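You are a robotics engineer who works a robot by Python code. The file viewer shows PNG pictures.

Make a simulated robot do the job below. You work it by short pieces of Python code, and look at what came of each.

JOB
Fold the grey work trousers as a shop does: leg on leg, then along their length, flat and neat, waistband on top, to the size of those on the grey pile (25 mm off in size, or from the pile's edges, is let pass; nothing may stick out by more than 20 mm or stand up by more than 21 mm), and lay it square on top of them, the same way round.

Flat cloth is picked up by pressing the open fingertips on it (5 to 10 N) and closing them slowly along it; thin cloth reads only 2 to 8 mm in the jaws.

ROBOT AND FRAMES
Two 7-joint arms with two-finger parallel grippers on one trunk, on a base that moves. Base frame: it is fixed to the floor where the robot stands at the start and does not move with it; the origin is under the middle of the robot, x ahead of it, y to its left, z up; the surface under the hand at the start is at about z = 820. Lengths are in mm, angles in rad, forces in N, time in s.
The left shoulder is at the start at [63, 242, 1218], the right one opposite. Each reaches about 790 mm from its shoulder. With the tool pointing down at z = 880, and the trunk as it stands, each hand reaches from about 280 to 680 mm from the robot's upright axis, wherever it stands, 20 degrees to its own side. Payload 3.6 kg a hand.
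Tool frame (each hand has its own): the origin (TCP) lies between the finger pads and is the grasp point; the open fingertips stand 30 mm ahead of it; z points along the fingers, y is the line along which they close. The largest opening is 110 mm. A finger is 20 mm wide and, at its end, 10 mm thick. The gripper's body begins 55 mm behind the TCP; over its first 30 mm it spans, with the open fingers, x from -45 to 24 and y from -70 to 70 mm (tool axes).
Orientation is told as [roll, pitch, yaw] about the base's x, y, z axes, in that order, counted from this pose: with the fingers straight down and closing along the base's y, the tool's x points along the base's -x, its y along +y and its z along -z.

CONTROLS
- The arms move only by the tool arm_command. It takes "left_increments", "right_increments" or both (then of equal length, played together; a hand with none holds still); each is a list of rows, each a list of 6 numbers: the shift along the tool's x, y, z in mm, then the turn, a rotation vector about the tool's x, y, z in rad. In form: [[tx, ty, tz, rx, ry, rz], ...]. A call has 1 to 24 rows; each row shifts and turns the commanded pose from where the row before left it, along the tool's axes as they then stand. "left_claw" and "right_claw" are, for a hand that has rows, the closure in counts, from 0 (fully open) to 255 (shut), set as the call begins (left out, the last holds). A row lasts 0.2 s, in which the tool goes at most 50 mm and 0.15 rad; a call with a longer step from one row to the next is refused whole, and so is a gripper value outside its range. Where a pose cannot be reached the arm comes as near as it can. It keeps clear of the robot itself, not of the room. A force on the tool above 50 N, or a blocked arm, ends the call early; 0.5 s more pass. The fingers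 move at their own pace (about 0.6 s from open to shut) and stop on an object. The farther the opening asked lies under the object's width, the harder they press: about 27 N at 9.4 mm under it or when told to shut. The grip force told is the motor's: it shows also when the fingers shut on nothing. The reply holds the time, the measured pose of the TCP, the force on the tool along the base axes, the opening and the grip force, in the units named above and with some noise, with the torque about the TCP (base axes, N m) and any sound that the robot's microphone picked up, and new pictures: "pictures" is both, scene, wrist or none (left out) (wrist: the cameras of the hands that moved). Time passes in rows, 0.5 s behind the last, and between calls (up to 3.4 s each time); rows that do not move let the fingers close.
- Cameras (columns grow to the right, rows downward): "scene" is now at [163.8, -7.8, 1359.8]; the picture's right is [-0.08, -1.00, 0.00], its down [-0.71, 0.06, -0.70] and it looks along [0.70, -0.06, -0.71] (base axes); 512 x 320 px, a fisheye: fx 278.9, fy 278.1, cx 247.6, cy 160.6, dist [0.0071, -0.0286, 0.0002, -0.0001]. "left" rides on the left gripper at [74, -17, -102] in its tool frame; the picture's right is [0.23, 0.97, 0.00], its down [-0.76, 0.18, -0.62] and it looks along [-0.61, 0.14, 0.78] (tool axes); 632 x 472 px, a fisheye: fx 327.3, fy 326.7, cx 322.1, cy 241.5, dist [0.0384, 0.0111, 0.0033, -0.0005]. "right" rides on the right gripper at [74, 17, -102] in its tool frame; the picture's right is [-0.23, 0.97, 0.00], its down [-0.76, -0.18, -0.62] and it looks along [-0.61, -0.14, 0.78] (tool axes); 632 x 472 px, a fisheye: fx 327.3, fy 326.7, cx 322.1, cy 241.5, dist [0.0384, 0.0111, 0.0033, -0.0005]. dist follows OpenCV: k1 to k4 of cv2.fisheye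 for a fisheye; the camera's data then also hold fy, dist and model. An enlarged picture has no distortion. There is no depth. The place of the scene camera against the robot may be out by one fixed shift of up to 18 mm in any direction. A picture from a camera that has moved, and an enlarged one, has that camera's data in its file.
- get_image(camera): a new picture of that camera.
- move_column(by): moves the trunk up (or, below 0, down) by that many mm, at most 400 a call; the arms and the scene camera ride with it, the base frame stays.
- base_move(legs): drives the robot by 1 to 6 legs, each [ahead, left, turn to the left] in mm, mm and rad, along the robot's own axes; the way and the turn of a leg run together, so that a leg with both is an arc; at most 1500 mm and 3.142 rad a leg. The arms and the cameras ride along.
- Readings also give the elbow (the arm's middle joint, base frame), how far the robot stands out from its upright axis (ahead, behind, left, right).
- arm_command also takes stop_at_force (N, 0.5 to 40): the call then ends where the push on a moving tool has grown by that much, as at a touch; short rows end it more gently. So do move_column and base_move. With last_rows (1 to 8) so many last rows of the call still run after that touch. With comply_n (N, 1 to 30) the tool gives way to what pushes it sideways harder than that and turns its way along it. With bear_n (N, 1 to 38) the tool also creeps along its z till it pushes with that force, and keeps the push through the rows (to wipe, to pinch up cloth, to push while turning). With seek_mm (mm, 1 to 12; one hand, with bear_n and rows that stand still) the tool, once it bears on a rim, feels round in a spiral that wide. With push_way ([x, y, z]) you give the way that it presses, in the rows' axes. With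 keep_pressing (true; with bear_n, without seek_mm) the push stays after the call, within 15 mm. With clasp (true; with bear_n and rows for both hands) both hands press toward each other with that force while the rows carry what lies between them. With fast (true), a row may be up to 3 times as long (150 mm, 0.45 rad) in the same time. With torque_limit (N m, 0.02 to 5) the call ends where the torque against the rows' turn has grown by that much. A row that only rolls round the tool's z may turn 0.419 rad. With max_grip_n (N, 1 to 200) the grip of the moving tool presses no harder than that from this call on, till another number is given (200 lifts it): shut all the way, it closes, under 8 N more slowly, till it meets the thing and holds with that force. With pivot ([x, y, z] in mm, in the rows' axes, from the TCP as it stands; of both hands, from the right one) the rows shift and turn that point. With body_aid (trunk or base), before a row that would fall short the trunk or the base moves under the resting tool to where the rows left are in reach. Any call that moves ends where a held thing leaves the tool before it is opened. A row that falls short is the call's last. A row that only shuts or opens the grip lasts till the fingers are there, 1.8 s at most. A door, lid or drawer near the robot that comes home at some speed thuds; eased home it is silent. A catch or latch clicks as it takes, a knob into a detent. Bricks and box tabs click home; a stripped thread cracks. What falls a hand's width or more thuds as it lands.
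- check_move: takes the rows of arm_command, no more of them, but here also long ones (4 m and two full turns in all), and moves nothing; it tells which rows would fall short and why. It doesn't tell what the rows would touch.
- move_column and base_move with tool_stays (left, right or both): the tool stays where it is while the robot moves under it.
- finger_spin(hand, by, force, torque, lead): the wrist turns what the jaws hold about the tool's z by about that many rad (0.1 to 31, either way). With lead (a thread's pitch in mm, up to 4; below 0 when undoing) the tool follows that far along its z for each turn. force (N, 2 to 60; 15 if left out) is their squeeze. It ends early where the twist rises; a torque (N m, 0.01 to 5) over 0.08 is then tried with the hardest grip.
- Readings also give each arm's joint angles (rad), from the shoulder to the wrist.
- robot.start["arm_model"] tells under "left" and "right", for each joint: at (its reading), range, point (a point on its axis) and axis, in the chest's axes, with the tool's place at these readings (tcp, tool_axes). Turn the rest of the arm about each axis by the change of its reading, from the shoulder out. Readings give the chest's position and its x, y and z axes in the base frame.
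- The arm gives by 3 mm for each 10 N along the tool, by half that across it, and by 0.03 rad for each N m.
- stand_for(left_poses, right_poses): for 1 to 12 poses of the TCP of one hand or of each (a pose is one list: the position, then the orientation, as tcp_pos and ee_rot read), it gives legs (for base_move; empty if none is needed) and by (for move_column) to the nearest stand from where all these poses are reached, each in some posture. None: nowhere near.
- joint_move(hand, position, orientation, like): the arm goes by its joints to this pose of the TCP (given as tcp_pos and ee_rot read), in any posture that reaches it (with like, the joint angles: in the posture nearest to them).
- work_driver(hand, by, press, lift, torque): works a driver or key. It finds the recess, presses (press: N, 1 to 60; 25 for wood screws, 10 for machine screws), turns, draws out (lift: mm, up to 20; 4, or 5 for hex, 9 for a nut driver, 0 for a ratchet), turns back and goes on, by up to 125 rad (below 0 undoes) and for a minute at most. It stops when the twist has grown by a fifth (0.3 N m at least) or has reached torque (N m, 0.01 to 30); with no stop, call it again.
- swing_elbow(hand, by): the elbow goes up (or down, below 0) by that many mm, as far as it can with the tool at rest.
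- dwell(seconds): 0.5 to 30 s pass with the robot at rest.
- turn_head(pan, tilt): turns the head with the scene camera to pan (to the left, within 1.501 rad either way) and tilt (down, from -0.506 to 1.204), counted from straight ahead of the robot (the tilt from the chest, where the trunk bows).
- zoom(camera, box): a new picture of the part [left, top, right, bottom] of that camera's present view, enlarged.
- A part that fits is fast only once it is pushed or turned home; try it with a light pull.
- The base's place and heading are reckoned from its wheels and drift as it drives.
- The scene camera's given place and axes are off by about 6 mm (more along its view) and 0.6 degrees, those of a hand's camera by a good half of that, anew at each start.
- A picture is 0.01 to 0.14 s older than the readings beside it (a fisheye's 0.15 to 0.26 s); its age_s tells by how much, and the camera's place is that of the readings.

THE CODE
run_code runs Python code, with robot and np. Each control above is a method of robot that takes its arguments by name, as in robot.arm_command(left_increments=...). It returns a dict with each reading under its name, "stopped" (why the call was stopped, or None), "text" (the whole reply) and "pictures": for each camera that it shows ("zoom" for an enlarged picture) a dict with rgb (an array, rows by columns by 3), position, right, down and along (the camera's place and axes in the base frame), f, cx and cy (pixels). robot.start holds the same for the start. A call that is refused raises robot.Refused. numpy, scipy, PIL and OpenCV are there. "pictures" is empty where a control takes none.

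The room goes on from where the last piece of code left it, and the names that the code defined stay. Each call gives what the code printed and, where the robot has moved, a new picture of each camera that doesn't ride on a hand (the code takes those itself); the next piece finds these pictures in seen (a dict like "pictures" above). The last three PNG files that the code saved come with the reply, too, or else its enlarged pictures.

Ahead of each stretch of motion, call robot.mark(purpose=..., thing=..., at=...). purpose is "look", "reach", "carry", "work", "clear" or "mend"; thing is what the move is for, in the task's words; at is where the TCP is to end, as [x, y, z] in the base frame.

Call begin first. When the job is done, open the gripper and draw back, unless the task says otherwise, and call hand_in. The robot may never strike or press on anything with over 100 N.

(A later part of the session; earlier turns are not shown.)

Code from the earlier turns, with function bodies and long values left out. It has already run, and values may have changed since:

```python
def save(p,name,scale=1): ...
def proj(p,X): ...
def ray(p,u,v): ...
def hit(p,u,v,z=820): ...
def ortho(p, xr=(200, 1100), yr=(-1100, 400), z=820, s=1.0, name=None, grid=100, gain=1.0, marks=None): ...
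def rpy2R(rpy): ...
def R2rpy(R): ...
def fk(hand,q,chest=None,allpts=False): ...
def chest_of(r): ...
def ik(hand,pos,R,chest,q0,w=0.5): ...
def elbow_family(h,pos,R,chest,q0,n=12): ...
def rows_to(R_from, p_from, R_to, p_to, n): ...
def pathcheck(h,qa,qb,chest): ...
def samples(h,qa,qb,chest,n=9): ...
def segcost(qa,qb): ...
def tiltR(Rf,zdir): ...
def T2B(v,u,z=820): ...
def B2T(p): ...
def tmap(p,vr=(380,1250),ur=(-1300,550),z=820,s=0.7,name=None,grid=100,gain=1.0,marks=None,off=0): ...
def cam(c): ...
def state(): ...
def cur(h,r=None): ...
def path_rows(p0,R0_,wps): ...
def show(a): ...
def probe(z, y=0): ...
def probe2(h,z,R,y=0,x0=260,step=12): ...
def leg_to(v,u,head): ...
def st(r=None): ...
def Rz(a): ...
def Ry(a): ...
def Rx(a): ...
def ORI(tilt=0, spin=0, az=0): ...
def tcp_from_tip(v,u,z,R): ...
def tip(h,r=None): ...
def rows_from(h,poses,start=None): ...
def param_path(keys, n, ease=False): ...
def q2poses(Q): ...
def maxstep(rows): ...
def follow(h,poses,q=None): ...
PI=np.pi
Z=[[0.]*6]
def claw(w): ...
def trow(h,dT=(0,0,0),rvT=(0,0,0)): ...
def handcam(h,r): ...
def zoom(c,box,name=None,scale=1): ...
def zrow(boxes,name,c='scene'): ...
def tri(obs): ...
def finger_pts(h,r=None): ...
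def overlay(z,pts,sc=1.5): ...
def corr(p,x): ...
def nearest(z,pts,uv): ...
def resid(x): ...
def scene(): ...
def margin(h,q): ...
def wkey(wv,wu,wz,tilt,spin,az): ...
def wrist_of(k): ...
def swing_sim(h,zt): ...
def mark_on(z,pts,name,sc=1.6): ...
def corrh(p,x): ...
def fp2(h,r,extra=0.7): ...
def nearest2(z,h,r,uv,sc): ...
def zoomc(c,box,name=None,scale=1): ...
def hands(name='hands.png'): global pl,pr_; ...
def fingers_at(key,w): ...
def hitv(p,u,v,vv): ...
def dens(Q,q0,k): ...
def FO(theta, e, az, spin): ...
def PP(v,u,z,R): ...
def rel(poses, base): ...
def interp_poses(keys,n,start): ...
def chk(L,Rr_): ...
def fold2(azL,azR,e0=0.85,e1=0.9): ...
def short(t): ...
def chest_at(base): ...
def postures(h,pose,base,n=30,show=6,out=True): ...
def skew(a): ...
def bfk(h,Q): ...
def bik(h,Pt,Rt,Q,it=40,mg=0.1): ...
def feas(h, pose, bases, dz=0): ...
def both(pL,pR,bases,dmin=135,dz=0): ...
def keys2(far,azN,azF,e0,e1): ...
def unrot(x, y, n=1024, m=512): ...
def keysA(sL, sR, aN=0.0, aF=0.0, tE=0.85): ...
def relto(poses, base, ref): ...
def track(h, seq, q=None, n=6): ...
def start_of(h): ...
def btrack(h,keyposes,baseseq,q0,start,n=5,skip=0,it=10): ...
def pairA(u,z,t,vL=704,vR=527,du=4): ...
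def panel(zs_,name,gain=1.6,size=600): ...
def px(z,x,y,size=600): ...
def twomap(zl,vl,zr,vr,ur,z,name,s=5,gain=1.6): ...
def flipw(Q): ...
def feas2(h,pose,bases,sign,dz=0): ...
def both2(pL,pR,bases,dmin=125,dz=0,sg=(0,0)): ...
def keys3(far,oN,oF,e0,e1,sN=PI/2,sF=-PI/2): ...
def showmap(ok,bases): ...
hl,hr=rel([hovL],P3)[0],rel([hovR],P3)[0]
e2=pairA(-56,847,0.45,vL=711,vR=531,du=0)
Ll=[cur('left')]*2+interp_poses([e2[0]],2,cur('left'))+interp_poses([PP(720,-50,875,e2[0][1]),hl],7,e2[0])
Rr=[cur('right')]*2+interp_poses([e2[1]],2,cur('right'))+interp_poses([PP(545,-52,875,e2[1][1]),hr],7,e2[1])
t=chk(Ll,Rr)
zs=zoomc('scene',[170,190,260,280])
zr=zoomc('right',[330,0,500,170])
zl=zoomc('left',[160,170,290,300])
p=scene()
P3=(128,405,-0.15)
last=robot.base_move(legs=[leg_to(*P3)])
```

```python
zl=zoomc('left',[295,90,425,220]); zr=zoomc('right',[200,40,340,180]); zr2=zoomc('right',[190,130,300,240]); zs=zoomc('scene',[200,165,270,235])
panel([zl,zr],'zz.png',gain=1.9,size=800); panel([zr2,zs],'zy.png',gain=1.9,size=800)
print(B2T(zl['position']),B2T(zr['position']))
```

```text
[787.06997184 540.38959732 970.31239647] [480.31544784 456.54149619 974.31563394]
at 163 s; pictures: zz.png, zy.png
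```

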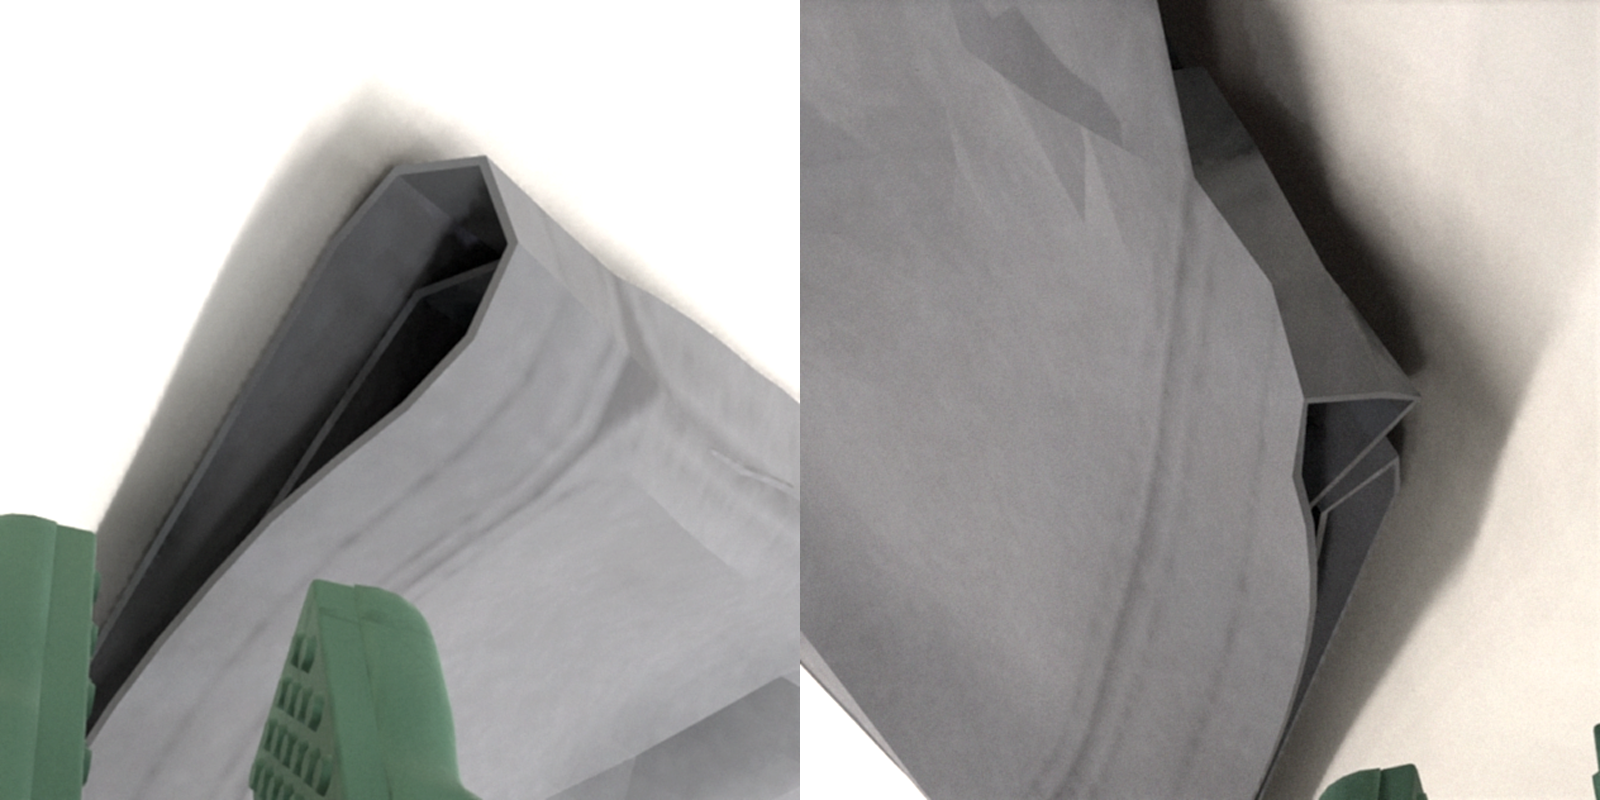

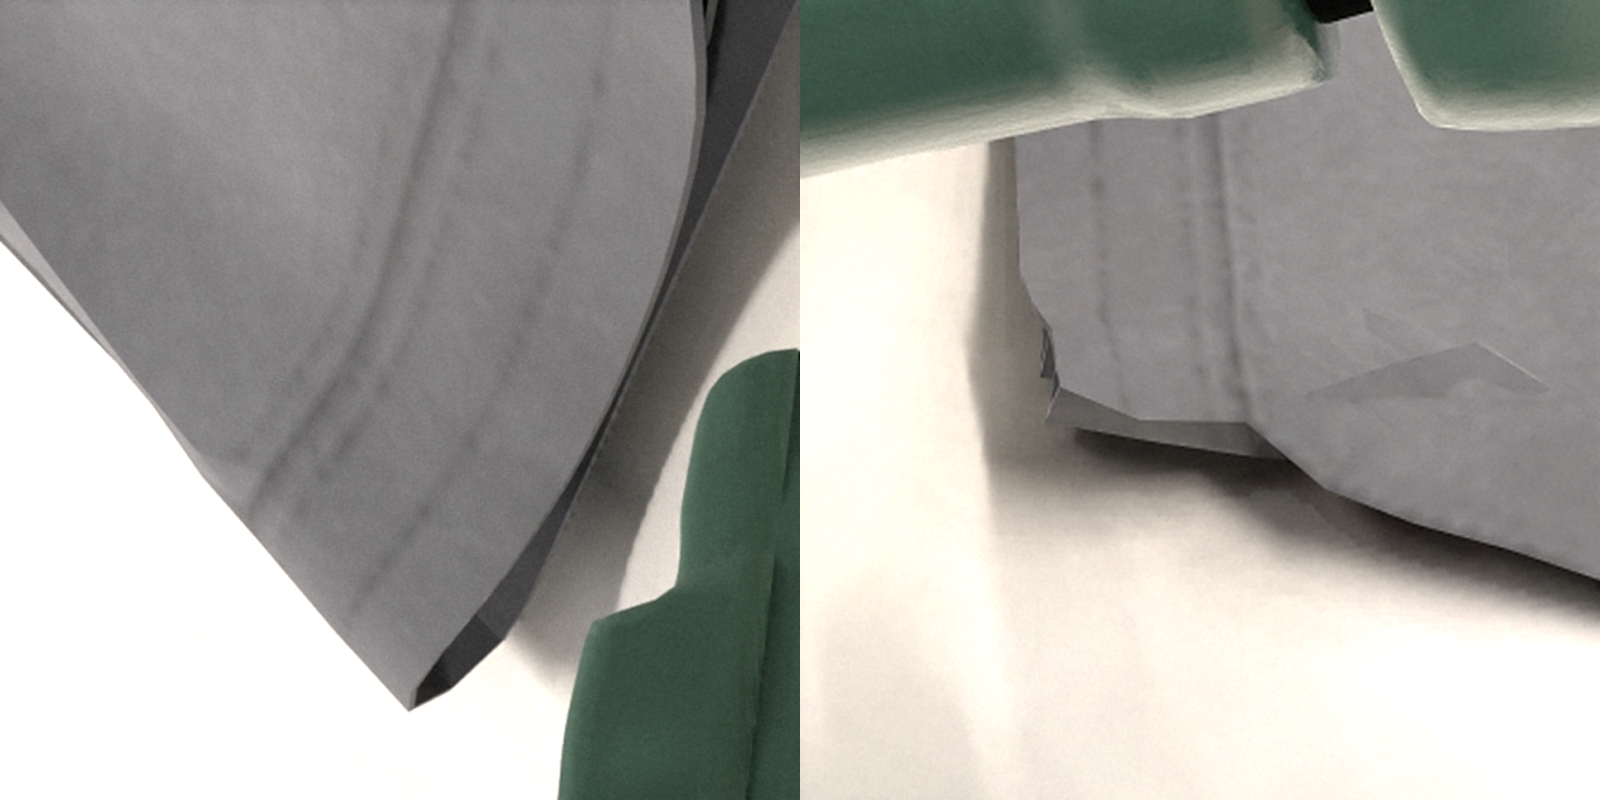

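```python
P=lambda z,x,y: px(z,x,y,800)
Lv={'V0':(335,238),'V1':(396,168),'V2':(485,158),'V3':(515,243),'V4':(470,335)}; Rv={'a':(410,710),'b':(452,687),'c':(503,640)}
for k,a in Lv.items():
    for j,b in Rv.items():
        X,r=tri([P(zl,*a),P(zr2,*b)])
        if r[0]<4: print(k,j,X,r)
for k,a,b in [('upper apex',(617,398),(248,422)),('upper top',(505,400),(257,385)),('lower apex',(597,460),(243,375)),('lower bottom',(600,485),(243,335)),('upper side2',(392,175),(450,423)),('side low',(400,68),(485,460))]:
    print(k,tri([P(zr,*a),P(zs,*b)]))
for z in (820,825,830,835): print(z,'lower apex',B2T(hit(*P(zr,597,460),z)).round(),'lowest edge',B2T(hit(*P(zr,600,485),z)).round(),B2T(hit(*P(zr,462,790),z)).round(),'| far lowest',B2T(hit(*P(zl,335,238),z)).round(),B2T(hit(*P(zl,100,640),z)).round())
```

```text
V0 c [781.8 363.9 819.7] [0.8 0.8]
V1 b [792.2 363.1 825. ] [3.1 3.1]
V1 c [791.6 359.6 816.5] [1.3 1.3]
V2 a [797.7 359.4 831.5] [1.9 1.9]
V2 b [797.2 358.8 826.6] [1.7 1.7]
V3 a [790.9 359.7 837.4] [1.4 1.4]
V4 a [780.1 363.3 841.7] [0.9 0.9]
upper apex (array([615.7, 373.1, 819.4]), array([2.2, 2.2]))
upper top (array([608.3, 370.9, 841.9]), array([2.2, 2.2]))
lower apex (array([626.4, 373.1, 818.7]), array([1.9, 1.9]))
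lower bottom (array([637.4, 371.7, 812.4]), array([3.4, 3.4]))
upper side2 (array([602.8, 339.6, 831.6]), array([2., 2.]))
side low (array([595.2, 334.4, 827.7]), array([3.6, 3.6]))
820 lower apex [623. 374. 820.] lowest edge [626. 375. 820.] [705. 370. 820.] | far lowest [782. 366. 820.] [725. 369. 820.]
825 lower apex [618. 376. 825.] lowest edge [621. 378. 825.] [698. 373. 825.] | far lowest [782. 371. 825.] [727. 375. 825.]
830 lower apex [614. 379. 830.] lowest edge [617. 381. 830.] [691. 375. 830.] | far lowest [782. 377. 830.] [729. 380. 830.]
835 lower apex [609. 382. 835.] lowest edge [612. 383. 835.] [683. 378. 835.] | far lowest [782. 383. 835.] [731. 386. 835.]
at 163 s; pictures: none, as the robot has not moved
```

```python
def hitu(p,x,y,uu):
    d=B2T(ray(p,x,y)); o=B2T(p['position']); return (o+d*(uu-o[1])/d[1]).round(0)
for nm,xy in [('ply3 kink',(522,512)),('ply2 kink',(512,505)),('ply3 on',(517,560)),('lower apex',(597,460)),('upper apex',(617,398)),('ply1',(505,400)),('ply1b',(497,475)),('ply1c',(512,610))]:
    print(nm,[hitu(*P(zr,*xy),uu) for uu in (364,368,372,376)])
for nm,xy in [('inner low vertex',(415,290)),('inner low b',(290,485)),('inner side',(495,263))]:
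    print(nm,[B2T(hit(*P(zl,*xy),z)).round() for z in (821,824,828)])
z3=zoomc('right',[265,85,325,145]); z4=zoomc('left',[200,190,330,320]); panel([z3,z4],'zz.png',gain=2.4,size=800)
```

```text
ply3 kink [array([642., 364., 819.]), array([635., 368., 826.]), array([628., 372., 832.]), array([621., 376., 839.])]
ply2 kink [array([638., 364., 822.]), array([632., 368., 829.]), array([625., 372., 835.]), array([618., 376., 842.])]
ply3 on [array([653., 364., 816.]), array([646., 368., 823.]), array([638., 372., 830.]), array([631., 376., 837.])]
lower apex [array([639., 364., 802.]), array([633., 368., 810.]), array([626., 372., 817.]), array([619., 376., 824.])]
upper apex [array([627., 364., 803.]), array([621., 368., 810.]), array([615., 372., 817.]), array([608., 376., 825.])]
ply1 [array([615., 364., 831.]), array([610., 368., 838.]), array([604., 372., 844.]), array([598., 376., 850.])]
ply1b [array([630., 364., 828.]), array([623., 368., 835.]), array([617., 372., 841.]), array([610., 376., 847.])]
ply1c [array([667., 364., 813.]), array([659., 368., 820.]), array([651., 372., 827.]), array([642., 376., 834.])]
inner low vertex [array([781., 348., 821.]), array([781., 352., 824.]), array([781., 357., 828.])]
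inner low b [array([752., 351., 821.]), array([753., 355., 824.]), array([754., 360., 828.])]
inner side [array([788., 336., 821.]), array([788., 340., 824.]), array([788., 346., 828.])]
at 163 s; pictures: zz.png
```

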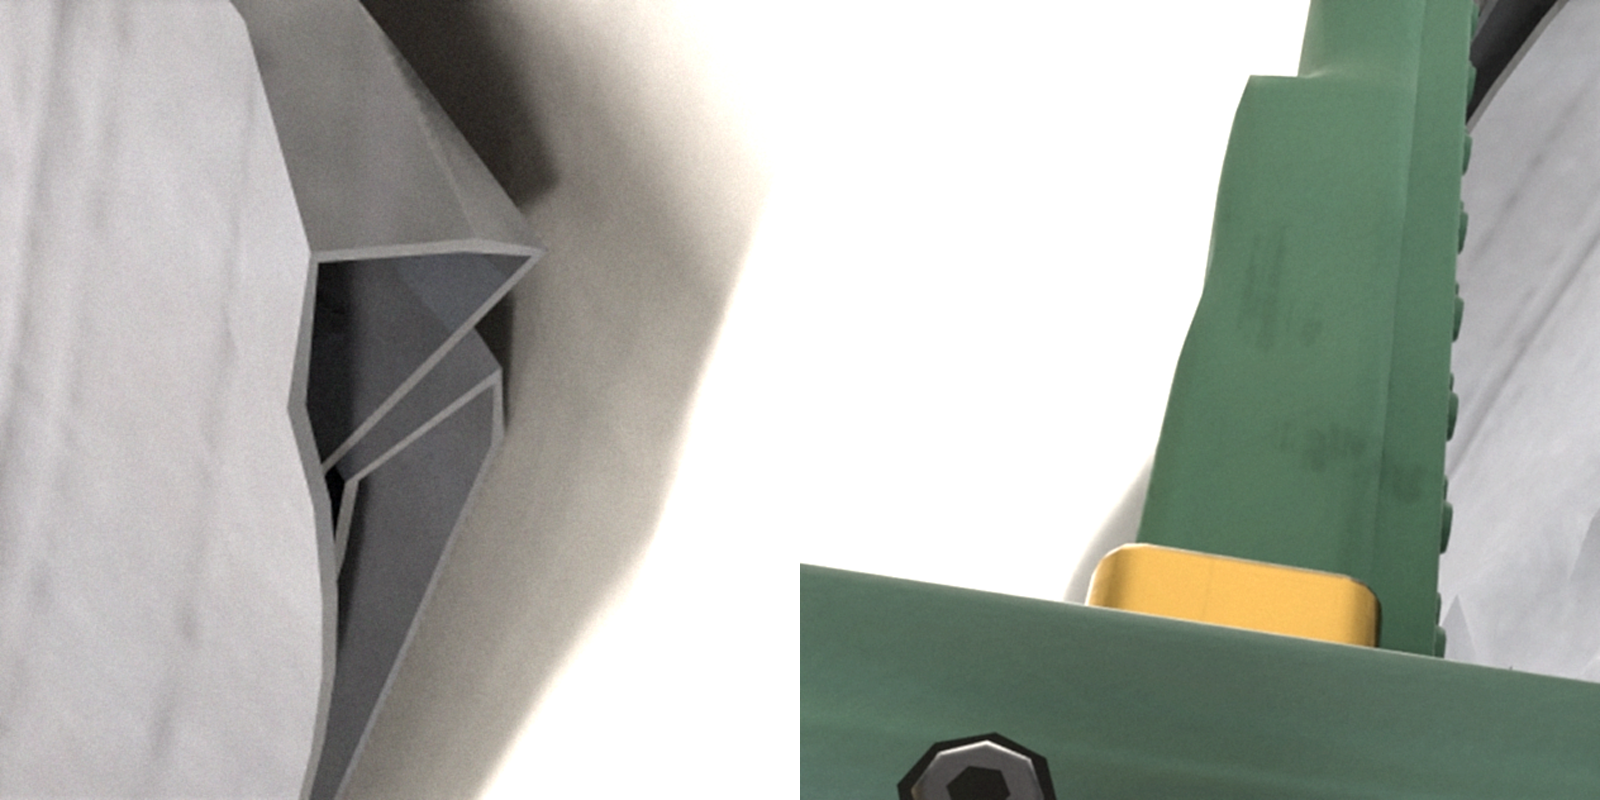

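```python
def upn(R): n=R[:,1]; return n if n[2]>0 else -n
def PE(v,u,z,R,w): return (T2B(v,u,z)+upn(R)*w/2-30*R[:,2],R)
def edge(h):
    p,R=cur(h); return B2T(p+30*R[:,2]-upn(R)*last[h+'_width']/2).round(1)
oN,oF,e0=0.6,0.3,0.85
RN=FO(0,e0,-PI/2+oN,PI/2); RF=FO(0,e0,-PI/2+oF,-PI/2)
tL=PE(772,380,831,RF,36); tR=PE(641,390,830,RN,36)
Ll=interp_poses([PE(765,392,850,RF,36),tL],5,cur('left')); Rr=interp_poses([PE(630,400,850,RN,36),tR],5,cur('right'))
t=chk(Ll+[PE(772,350,828,RF,36)],Rr+[PE(641,360,826,RN,36)]); print(short(t)[:300],maxstep(rows_from('right',Rr)))
print([o[0].round(2) for o in follow('right',Rr)][-1])
if 'every row' in t:
    robot.mark(purpose='reach',thing='waistband corners',at=tR[0].tolist())
    last=robot.arm_command(left_increments=rows_from('left',Ll)+Z,right_increments=rows_from('right',Rr)+Z,left_claw=claw(36),right_claw=claw(36)); st()
    print(edge('left'),edge('right')); hands()
    zl=zoomc('left',[230,90,410,270]); zr=zoomc('right',[240,90,420,270]); panel([zl,zr],'zz.png',gain=1.9,size=800)
```

```text
every row is in reach (np.float64(17.7), np.float64(0.03))
[ 1.59 -0.32 -1.82  1.16  1.82 -2.32  1.61]
t 165.5 stopped None base [131. 406.] -0.159 chest z 1140.3
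  left [770.1 385.5 865.5] F [0.3, -0.1, 0.1] T [0.01, 0.03, -0.02] w 35.3 g 0.1 q [1.173, 0.447, -0.984, 1.326, -2.175, 1.241, 0.726] el [522. 702. 988.]
  right [636.8 395.  864.3] F [-0.4, 0.9, -0.7] T [-0.16, -0.07, -0.02] w 36.0 g 0.1 q [1.637, -0.33, -1.881, 1.169, 1.857, -2.243, 1.588] el [ 481.  234. 1092.]
[772.  379.3 831.3] [640.3 389.9 829.9]
at 166 s; pictures: scene, hands.png, zz.png
```

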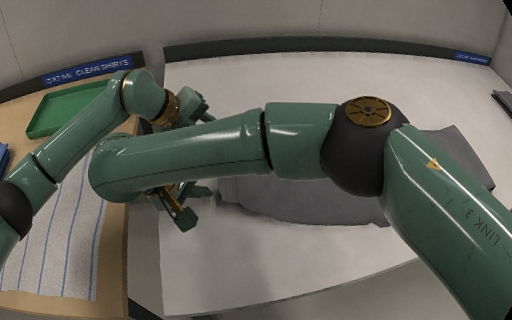

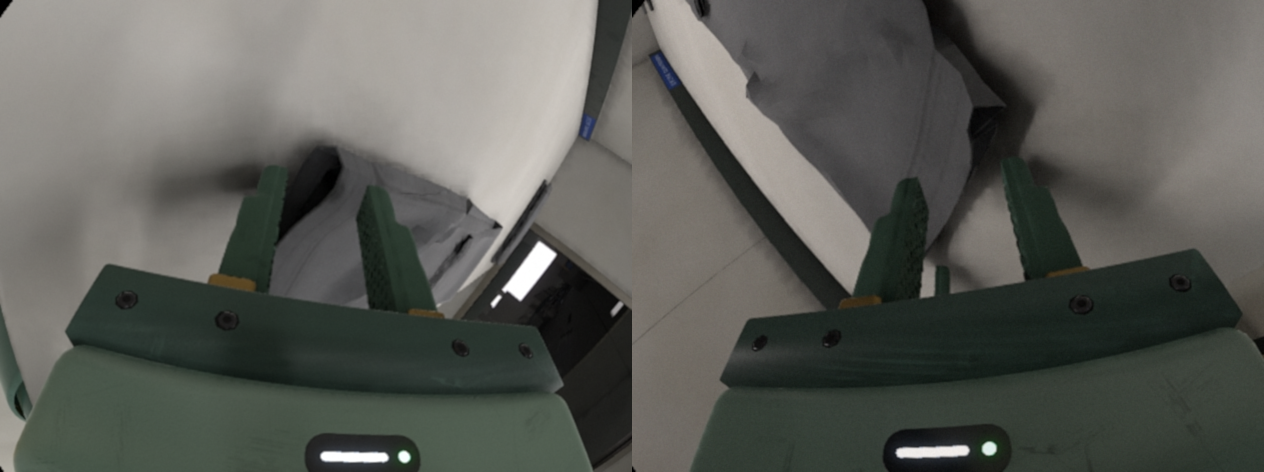

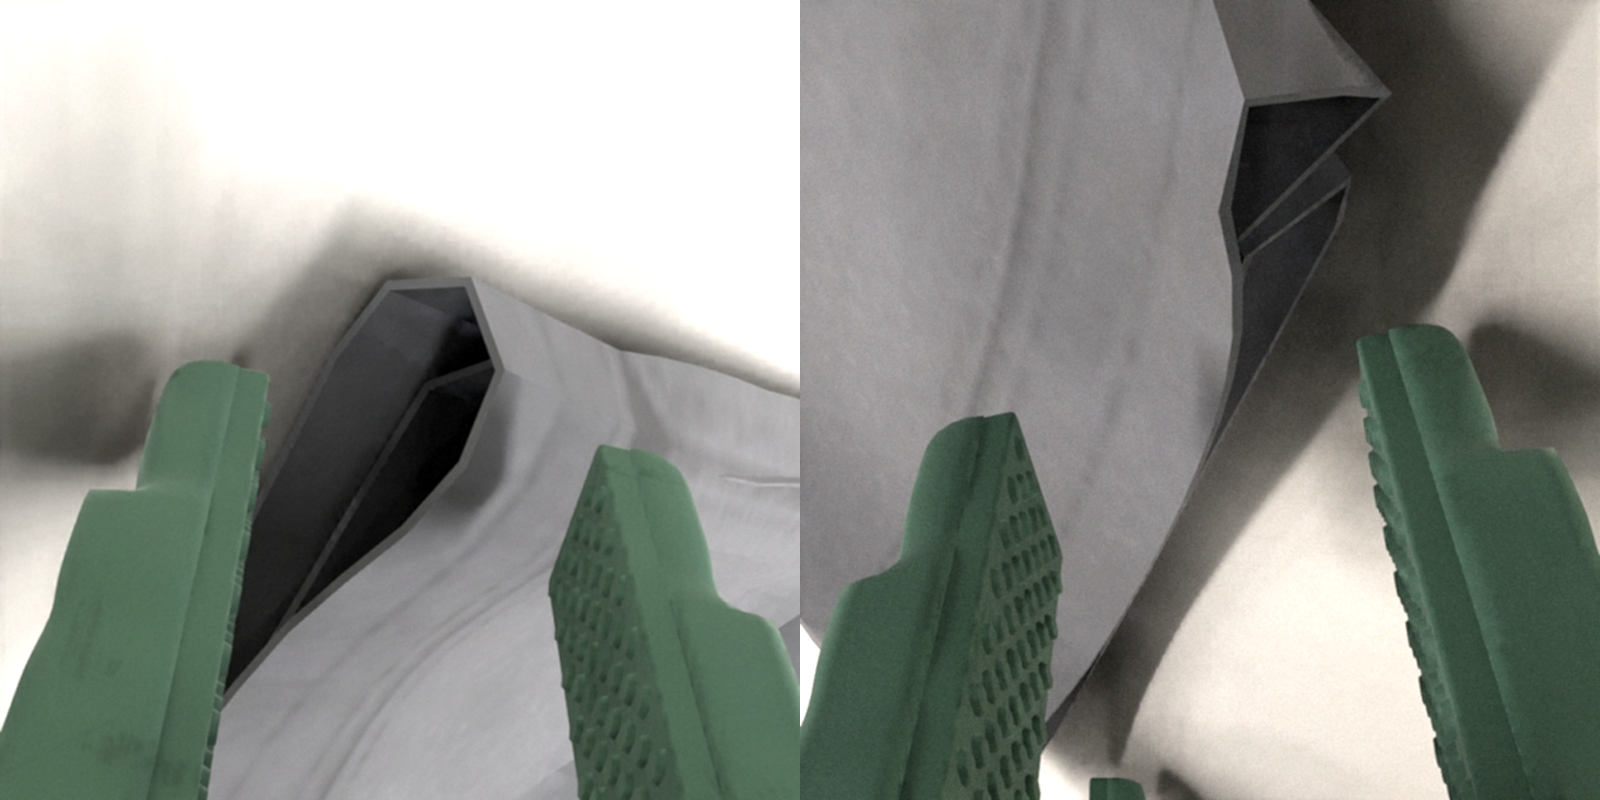

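```python
for k,a,b in [('upper apex',(543,250),(588,95)),('upper top',(313,258),(446,101)),('lower apex',(499,373),(549,183)),('ply3 kink',(345,482),(442,262)),('ply2 kink',(322,468),(441,238)),('ply4 kink',(500,440),(542,222)),('ply1 b',(295,410),(422,212))]:
    print(k,tri([P(z3,*a),P(zr,*b)]))
print(B2T(zr['position']),B2T(z3['position']))
# where the fingertip corners project
p_,R=cur('right'); E=T2B(*edge('right'))
print([ (proj(zr,E+s*10*R[:,0])*800/zr['rgb'].shape[1]).round() for s in (1,-1)])
p_,R=cur('left'); E=T2B(*edge('left'))
print([ (proj(zl,E+s*10*R[:,0])*800/zl['rgb'].shape[1]).round() for s in (1,-1)])
for nm,xy in [('V0',(335,350)),('V1',(387,283)),('inner low',(427,382)),('inner low b',(300,608))]: print(nm,[B2T(hit(*P(zl,*xy),z)).round() for z in (820,823)])
for nm,xy in [('V2',(470,280)),('V3',(503,370)),('V4',(463,465)),('V5',(405,525))]: print(nm,[hitu(*P(zl,*xy),uu) for uu in (360,364)])
```

```text
upper apex (array([614.8, 372.3, 817.1]), array([0.4, 0.4]))
upper top (array([609.6, 368.2, 837.8]), array([0.1, 0.1]))
lower apex (array([625.4, 372.5, 817.6]), array([0.5, 0.5]))
ply3 kink (array([635.4, 368.1, 826. ]), array([0.7, 0.7]))
ply2 kink (array([625.3, 371.4, 835.1]), array([0.2, 0.2]))
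ply4 kink (array([633.2, 372.4, 814. ]), array([0.3, 0.3]))
ply1 b (array([623.8, 368.2, 835. ]), array([0.4, 0.4]))
[534.08553791 416.9757829  931.64829877] [480.31544784 456.54149619 974.31563394]
[array([544., 342.]), array([568., 503.])]
[array([281., 376.]), array([252., 532.])]
V0 [array([782., 364., 820.]), array([783., 367., 823.])]
V1 [array([791., 360., 820.]), array([792., 364., 823.])]
inner low [array([780., 345., 820.]), array([781., 349., 823.])]
inner low b [array([744., 348., 820.]), array([746., 352., 823.])]
V2 [array([797., 360., 831.]), array([797., 364., 834.])]
V3 [array([791., 360., 841.]), array([791., 364., 844.])]
V4 [array([779., 360., 842.]), array([780., 364., 845.])]
V5 [array([769., 360., 838.]), array([770., 364., 841.])]
at 166 s; pictures: none, as the robot has not moved
```

```python
print(last['right_force'])
last=robot.arm_command(right_increments=[trow('right',(0,0,-2))]*7,stop_at_force=1.5); st(); print(edge('right')); hands()
zr=zoomc('right',[260,70,440,250]); panel([zr],'zz.png',gain=2.1,size=900)
```

```text
[-0.4, 0.9, -0.7]
t 167.0 stopped stopped in row 5 (right hand): the force on the tool changed by as much as was asked; the commanded pose now lies on the row's line, as far along as the tool got base [131. 406.] -0.159 chest z 1140.3
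  left [769.9 385.5 865.7] F [0.3, -0.1, 0.1] T [0.0, 0.02, -0.02] w 35.3 g 0.1 q [1.173, 0.447, -0.984, 1.326, -2.175, 1.241, 0.726] el [522. 702. 988.]
  right [637.3 395.7 859.2] F [-0.5, 1.1, -0.6] T [-0.17, -0.07, -0.01] w 36.0 g 0.1 q [1.623, -0.335, -1.885, 1.155, 1.838, -2.232, 1.576] el [ 479.  236. 1088.]
[640.7 390.6 824.8]
at 167 s; pictures: scene, hands.png, zz.png
```

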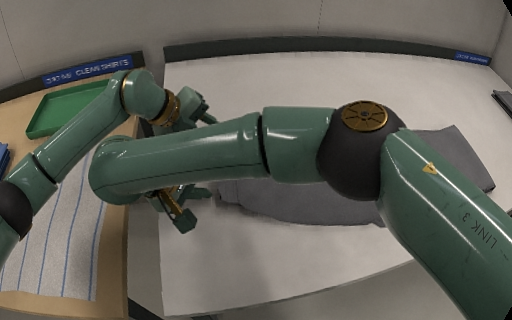

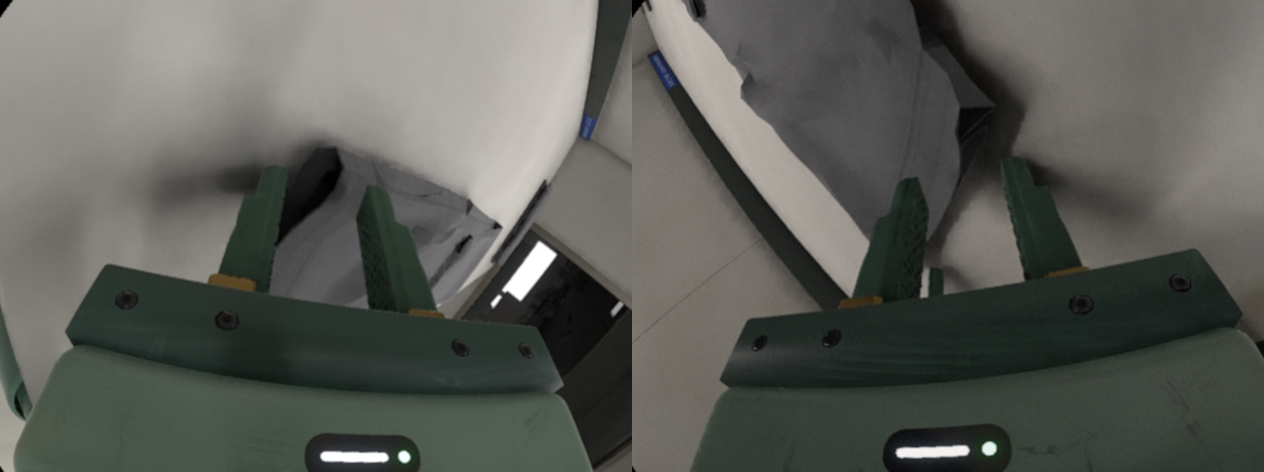

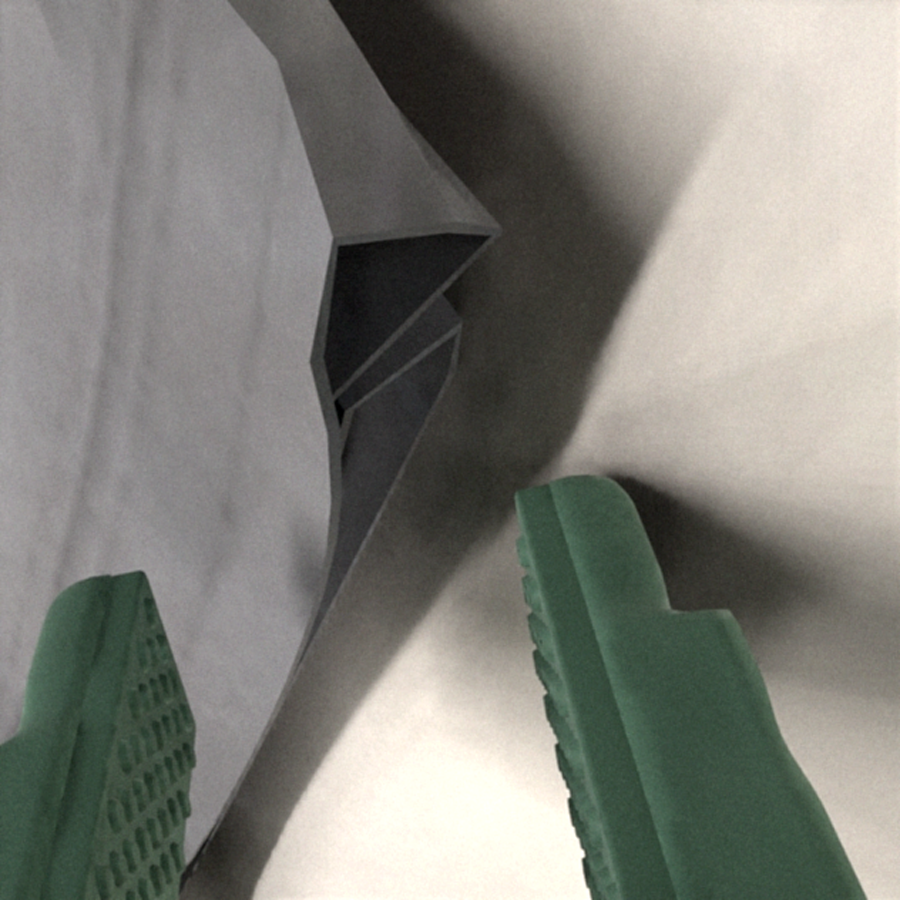

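```python
Ll=interp_poses([PE(772,370,828.7,RF,35.3),PE(772,348,828.7,RF,35.3)],6,cur('left'))
Rr=[PE(639.5,388,827,RN,36),PE(638.5,382,827,RN,36),PE(638,376,826.8,RN,36),PE(638,371,826.8,RN,36),PE(638,366,826.8,RN,36),PE(638,362,826.8,RN,36)]
robot.mark(purpose='reach',thing='waistband corners',at=Rr[-1][0].tolist())
last=robot.arm_command(left_increments=rows_from('left',Ll)+Z,right_increments=rows_from('right',Rr)+Z); st(); print(edge('left'),edge('right')); hands()
zl=zoomc('left',[210,80,390,260]); zr=zoomc('right',[260,70,440,250]); panel([zl,zr],'zz.png',gain=2.1,size=800)
```

```text
t 168.7 stopped None base [131. 406.] -0.159 chest z 1140.3
  left [769.7 354.4 862.6] F [0.3, 0.1, 0.4] T [0.02, 0.02, -0.02] w 35.3 g 0.0 q [1.192, 0.367, -1.005, 1.271, -2.208, 1.222, 0.761] el [527. 677. 988.]
  right [634.1 367.1 860.8] F [-0.4, 1.4, -0.8] T [-0.18, -0.08, -0.02] w 36.0 g 0.2 q [1.656, -0.243, -1.904, 1.293, 1.859, -2.234, 1.637] el [ 487.  207. 1096.]
[771.5 348.2 828.4] [637.9 362.  826.4]
at 169 s; pictures: scene, hands.png, zz.png
```

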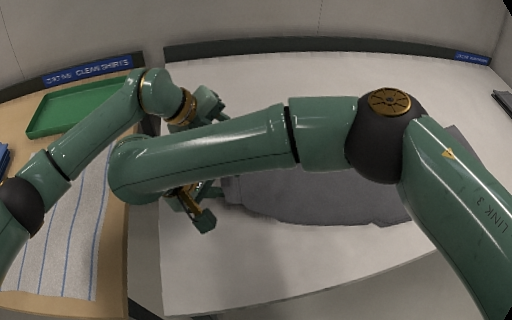

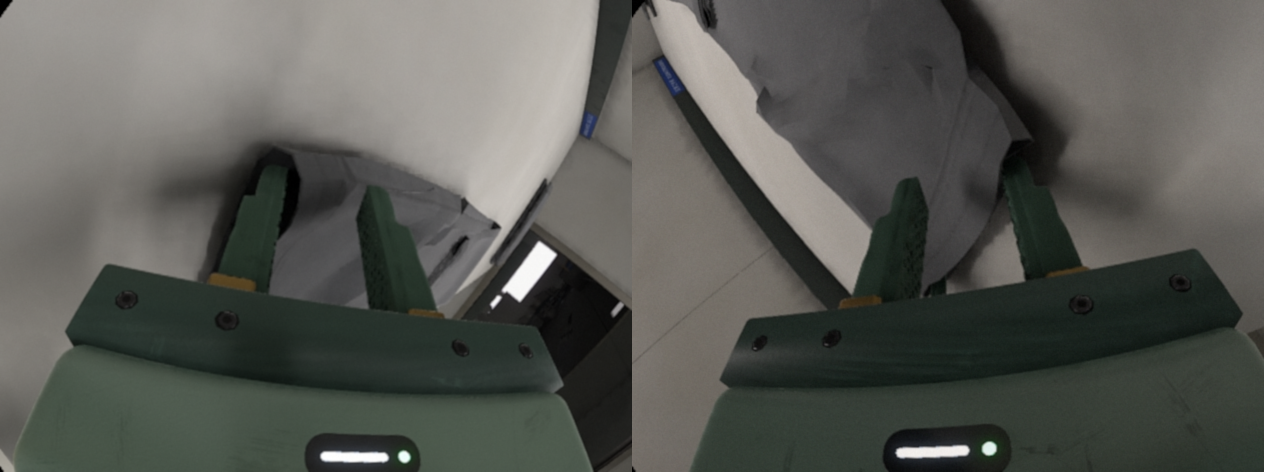

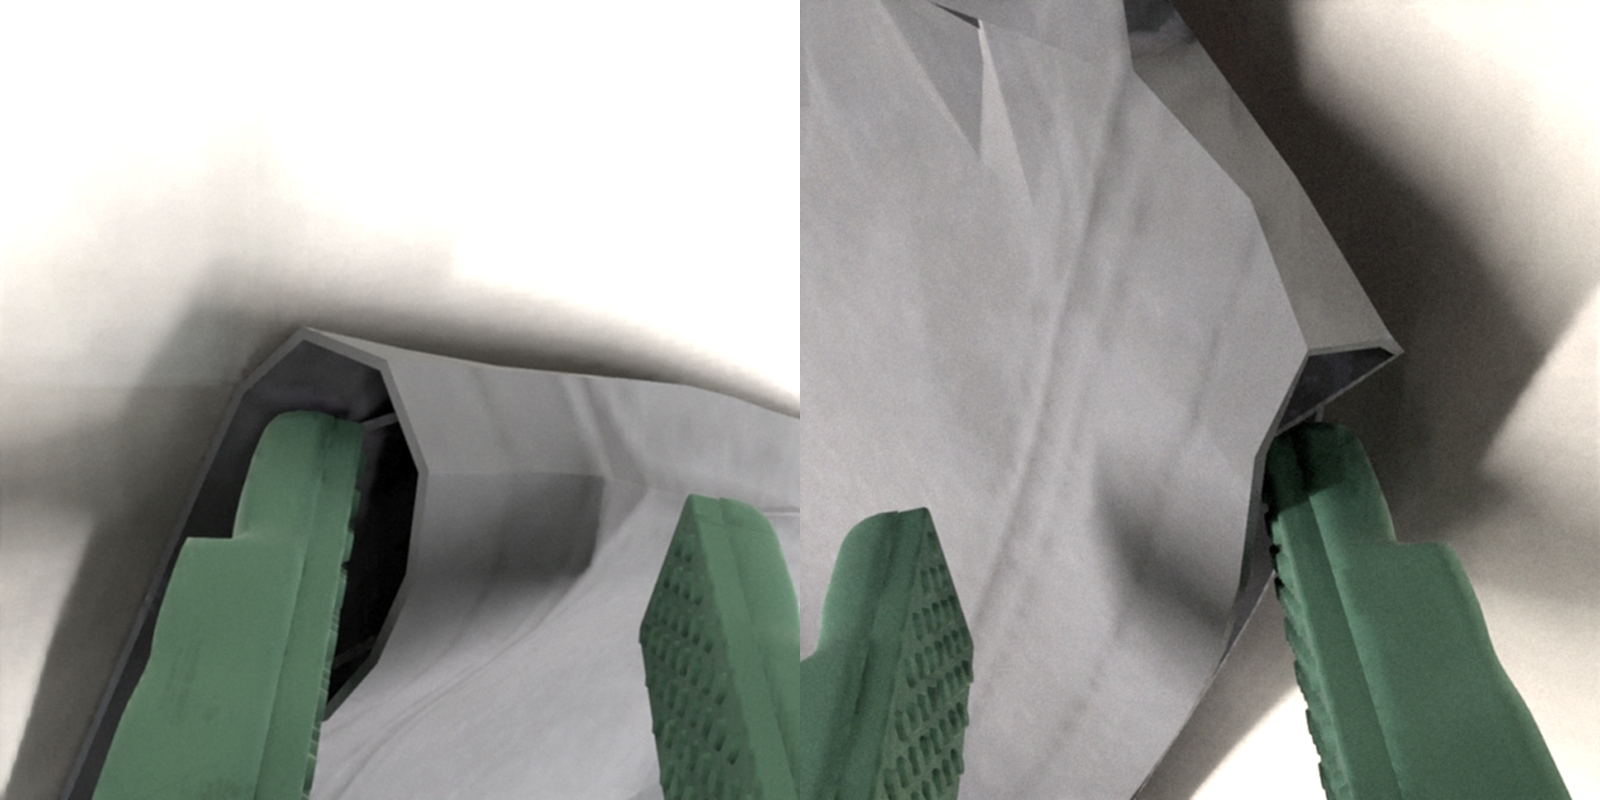

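```python
z5=zoomc('right',[350,130,420,200]); z6=zoomc('scene',[195,170,255,230]); z7=zoomc('right',[280,230,360,310]); panel([z5,z6],'zz.png',gain=2.8,size=800); panel([z7],'zy.png',gain=2.2,size=700)
print(last['right_mean force'],last['left_mean force']) if 'right_mean force' in last else None
```

```text
at 169 s; pictures: zz.png, zy.png
```

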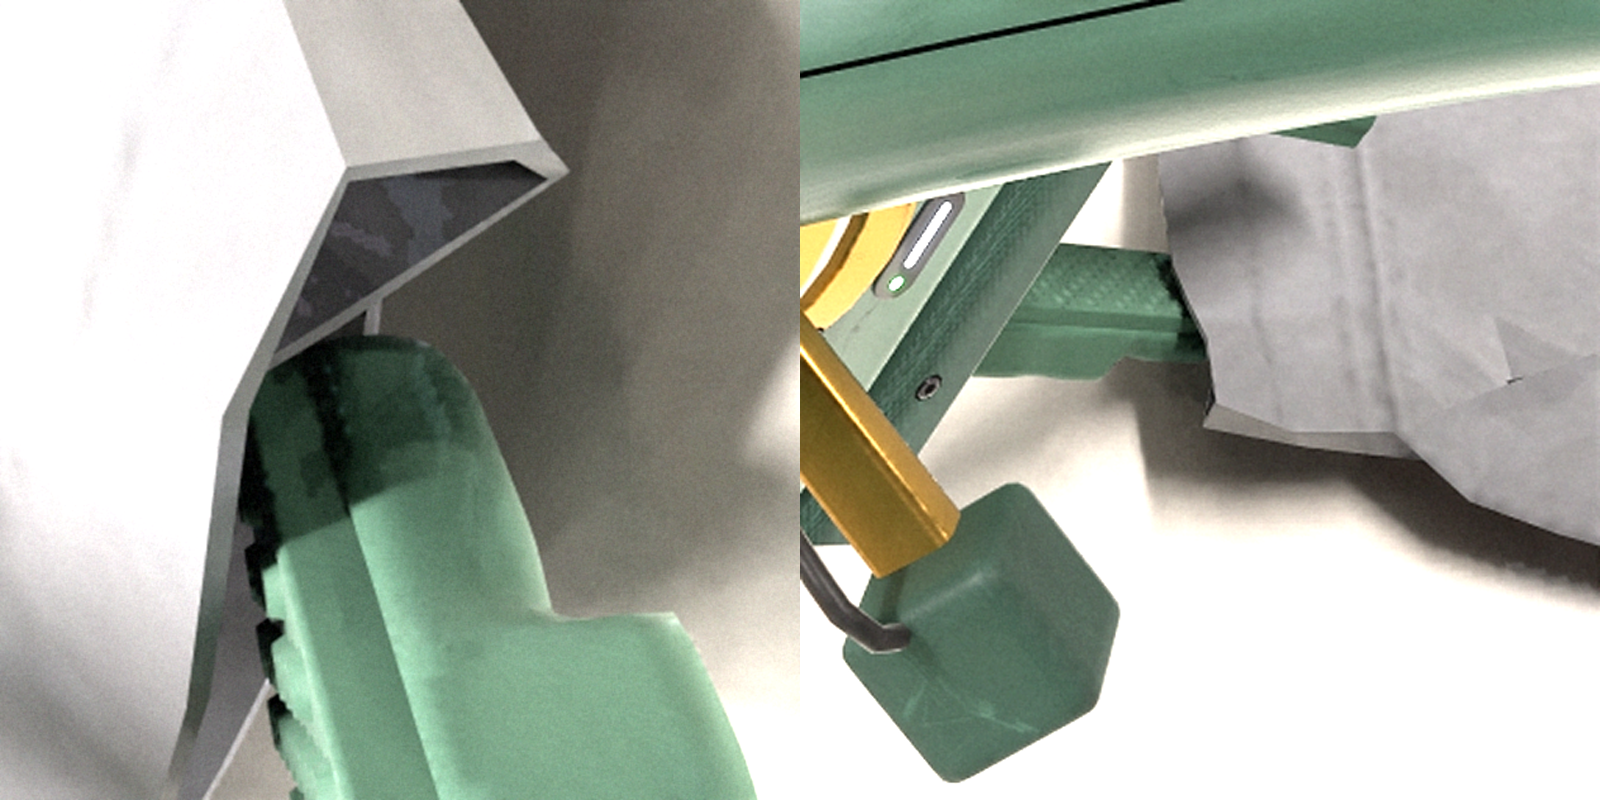

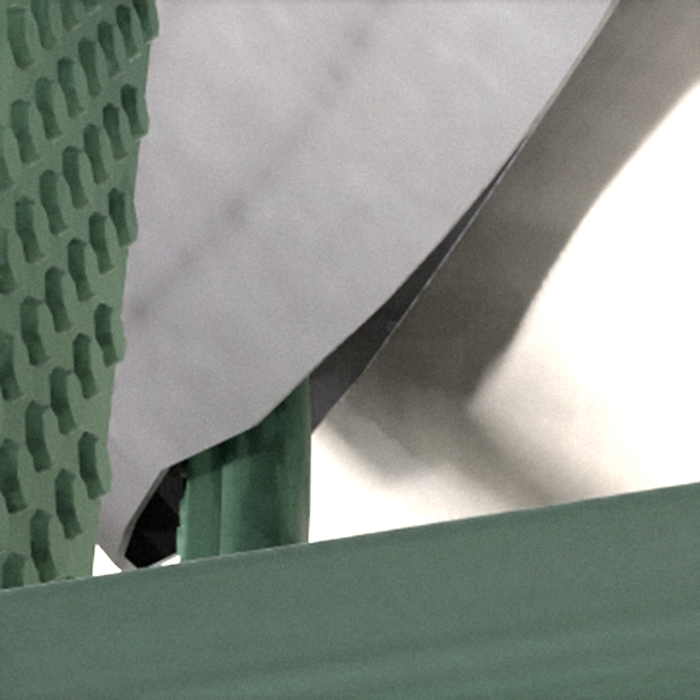

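```python
for nm,xy in [('ply4 by apex',(373,320)),('ply4 beyond',(265,690)),('ply4 beyond2',(205,797))]: print(nm,[B2T(hit(*P(z5,*xy),z)).round() for z in (814,817,820)])
for nm,xy in [('upper apex',(566,172)),('upper top',(346,170)),('ply1b',(228,415))]: print(nm,[B2T(hit(*P(z5,*xy),z)).round() for z in (817,835,838)])
print(tri([P(z5,566,172),P(z6,404,426)]),tri([P(z5,346,170),P(z6,415,402)]))
p_,R=cur('right'); E=T2B(*edge('right'))
print([ (proj(z5,E+s*10*R[:,0])*800/z5['rgb'].shape[1]).round() for s in (1,-1)],[B2T(E+s*10*R[:,0]).round() for s in (1,-1)])
print([ (proj(z5,E+s*10*R[:,0]-10*upn(R))*800/z5['rgb'].shape[1]).round() for s in (1,-1)])
```

```text
ply4 by apex [array([631., 359., 814.]), array([629., 360., 817.]), array([626., 361., 820.])]
ply4 beyond [array([657., 364., 814.]), array([653., 365., 817.]), array([650., 365., 820.])]
ply4 beyond2 [array([667., 364., 814.]), array([663., 365., 817.]), array([660., 365., 820.])]
upper apex [array([616., 364., 817.]), array([602., 369., 835.]), array([599., 369., 838.])]
upper top [array([623., 355., 817.]), array([608., 361., 835.]), array([605., 362., 838.])]
ply1b [array([639., 356., 817.]), array([622., 361., 835.]), array([619., 362., 838.])]
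(array([616.1, 364.9, 818.1]), array([1.1, 1.1])) (array([606.7, 362.7, 838.7]), array([1.7, 1.7]))
[array([199., 379.]), array([254., 740.])] [array([630., 356., 826.]), array([646., 368., 826.])]
[array([414., 334.]), array([452., 702.])]
at 169 s; pictures: none, as the robot has not moved
```

```python
robot.mark(purpose='work',thing='grip and lift the waistband',at=(cur('right')[0]+T2B(0,-12,28)).tolist())
last=robot.arm_command(left_increments=[trow('left',(0,-3,0))]*2+Z,right_increments=[trow('right',(0,-2,0.5))]*2+Z,left_claw=255,right_claw=255); st()
last=robot.arm_command(left_increments=[trow('left',(0,-3,9))]*3+Z*2,right_increments=[trow('right',(0,-3,9))]*3+Z*2); st(); print(tip('left'),tip('right')); hands()
zl=zoomc('left',[230,80,410,260]); zr=zoomc('right',[240,70,420,250]); panel([zl,zr],'zz.png',gain=2.1,size=800); z6=zoomc('scene',[195,160,275,240],'z1.png',1.5)
```

```text
t 169.5 stopped None base [131. 406.] -0.159 chest z 1140.3
  left [770.  348.3 863.6] F [-0.2, 0.2, 0.0] T [0.03, 0.01, -0.02] w 3.0 g 27.3 q [1.197, 0.353, -1.009, 1.258, -2.211, 1.222, 0.766] el [528. 672. 988.]
  right [633.7 362.9 862.1] F [-0.2, 1.3, -0.5] T [-0.16, -0.1, 0.02] w 4.0 g 27.0 q [1.663, -0.229, -1.904, 1.312, 1.862, -2.234, 1.641] el [ 489.  202. 1098.]
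t 170.8 stopped None base [131. 406.] -0.159 chest z 1140.3
  left [770.  338.8 890.5] F [-0.5, 0.0, -0.2] T [0.03, 0.01, -0.03] w 3.0 g 26.7 q [1.246, 0.344, -1.016, 1.281, -2.225, 1.262, 0.803] el [ 536.  668. 1001.]
  right [634.5 354.5 889. ] F [-0.1, 0.9, -0.9] T [-0.14, -0.09, 0.01] w 4.0 g 27.4 q [1.738, -0.197, -1.892, 1.377, 1.939, -2.265, 1.662] el [ 491.  192. 1120.]
[775.89663657 319.96603741 867.92610301] [645.7429127  338.03388884 866.5649675 ]
at 171 s; pictures: scene, hands.png, zz.png, z1.png
```

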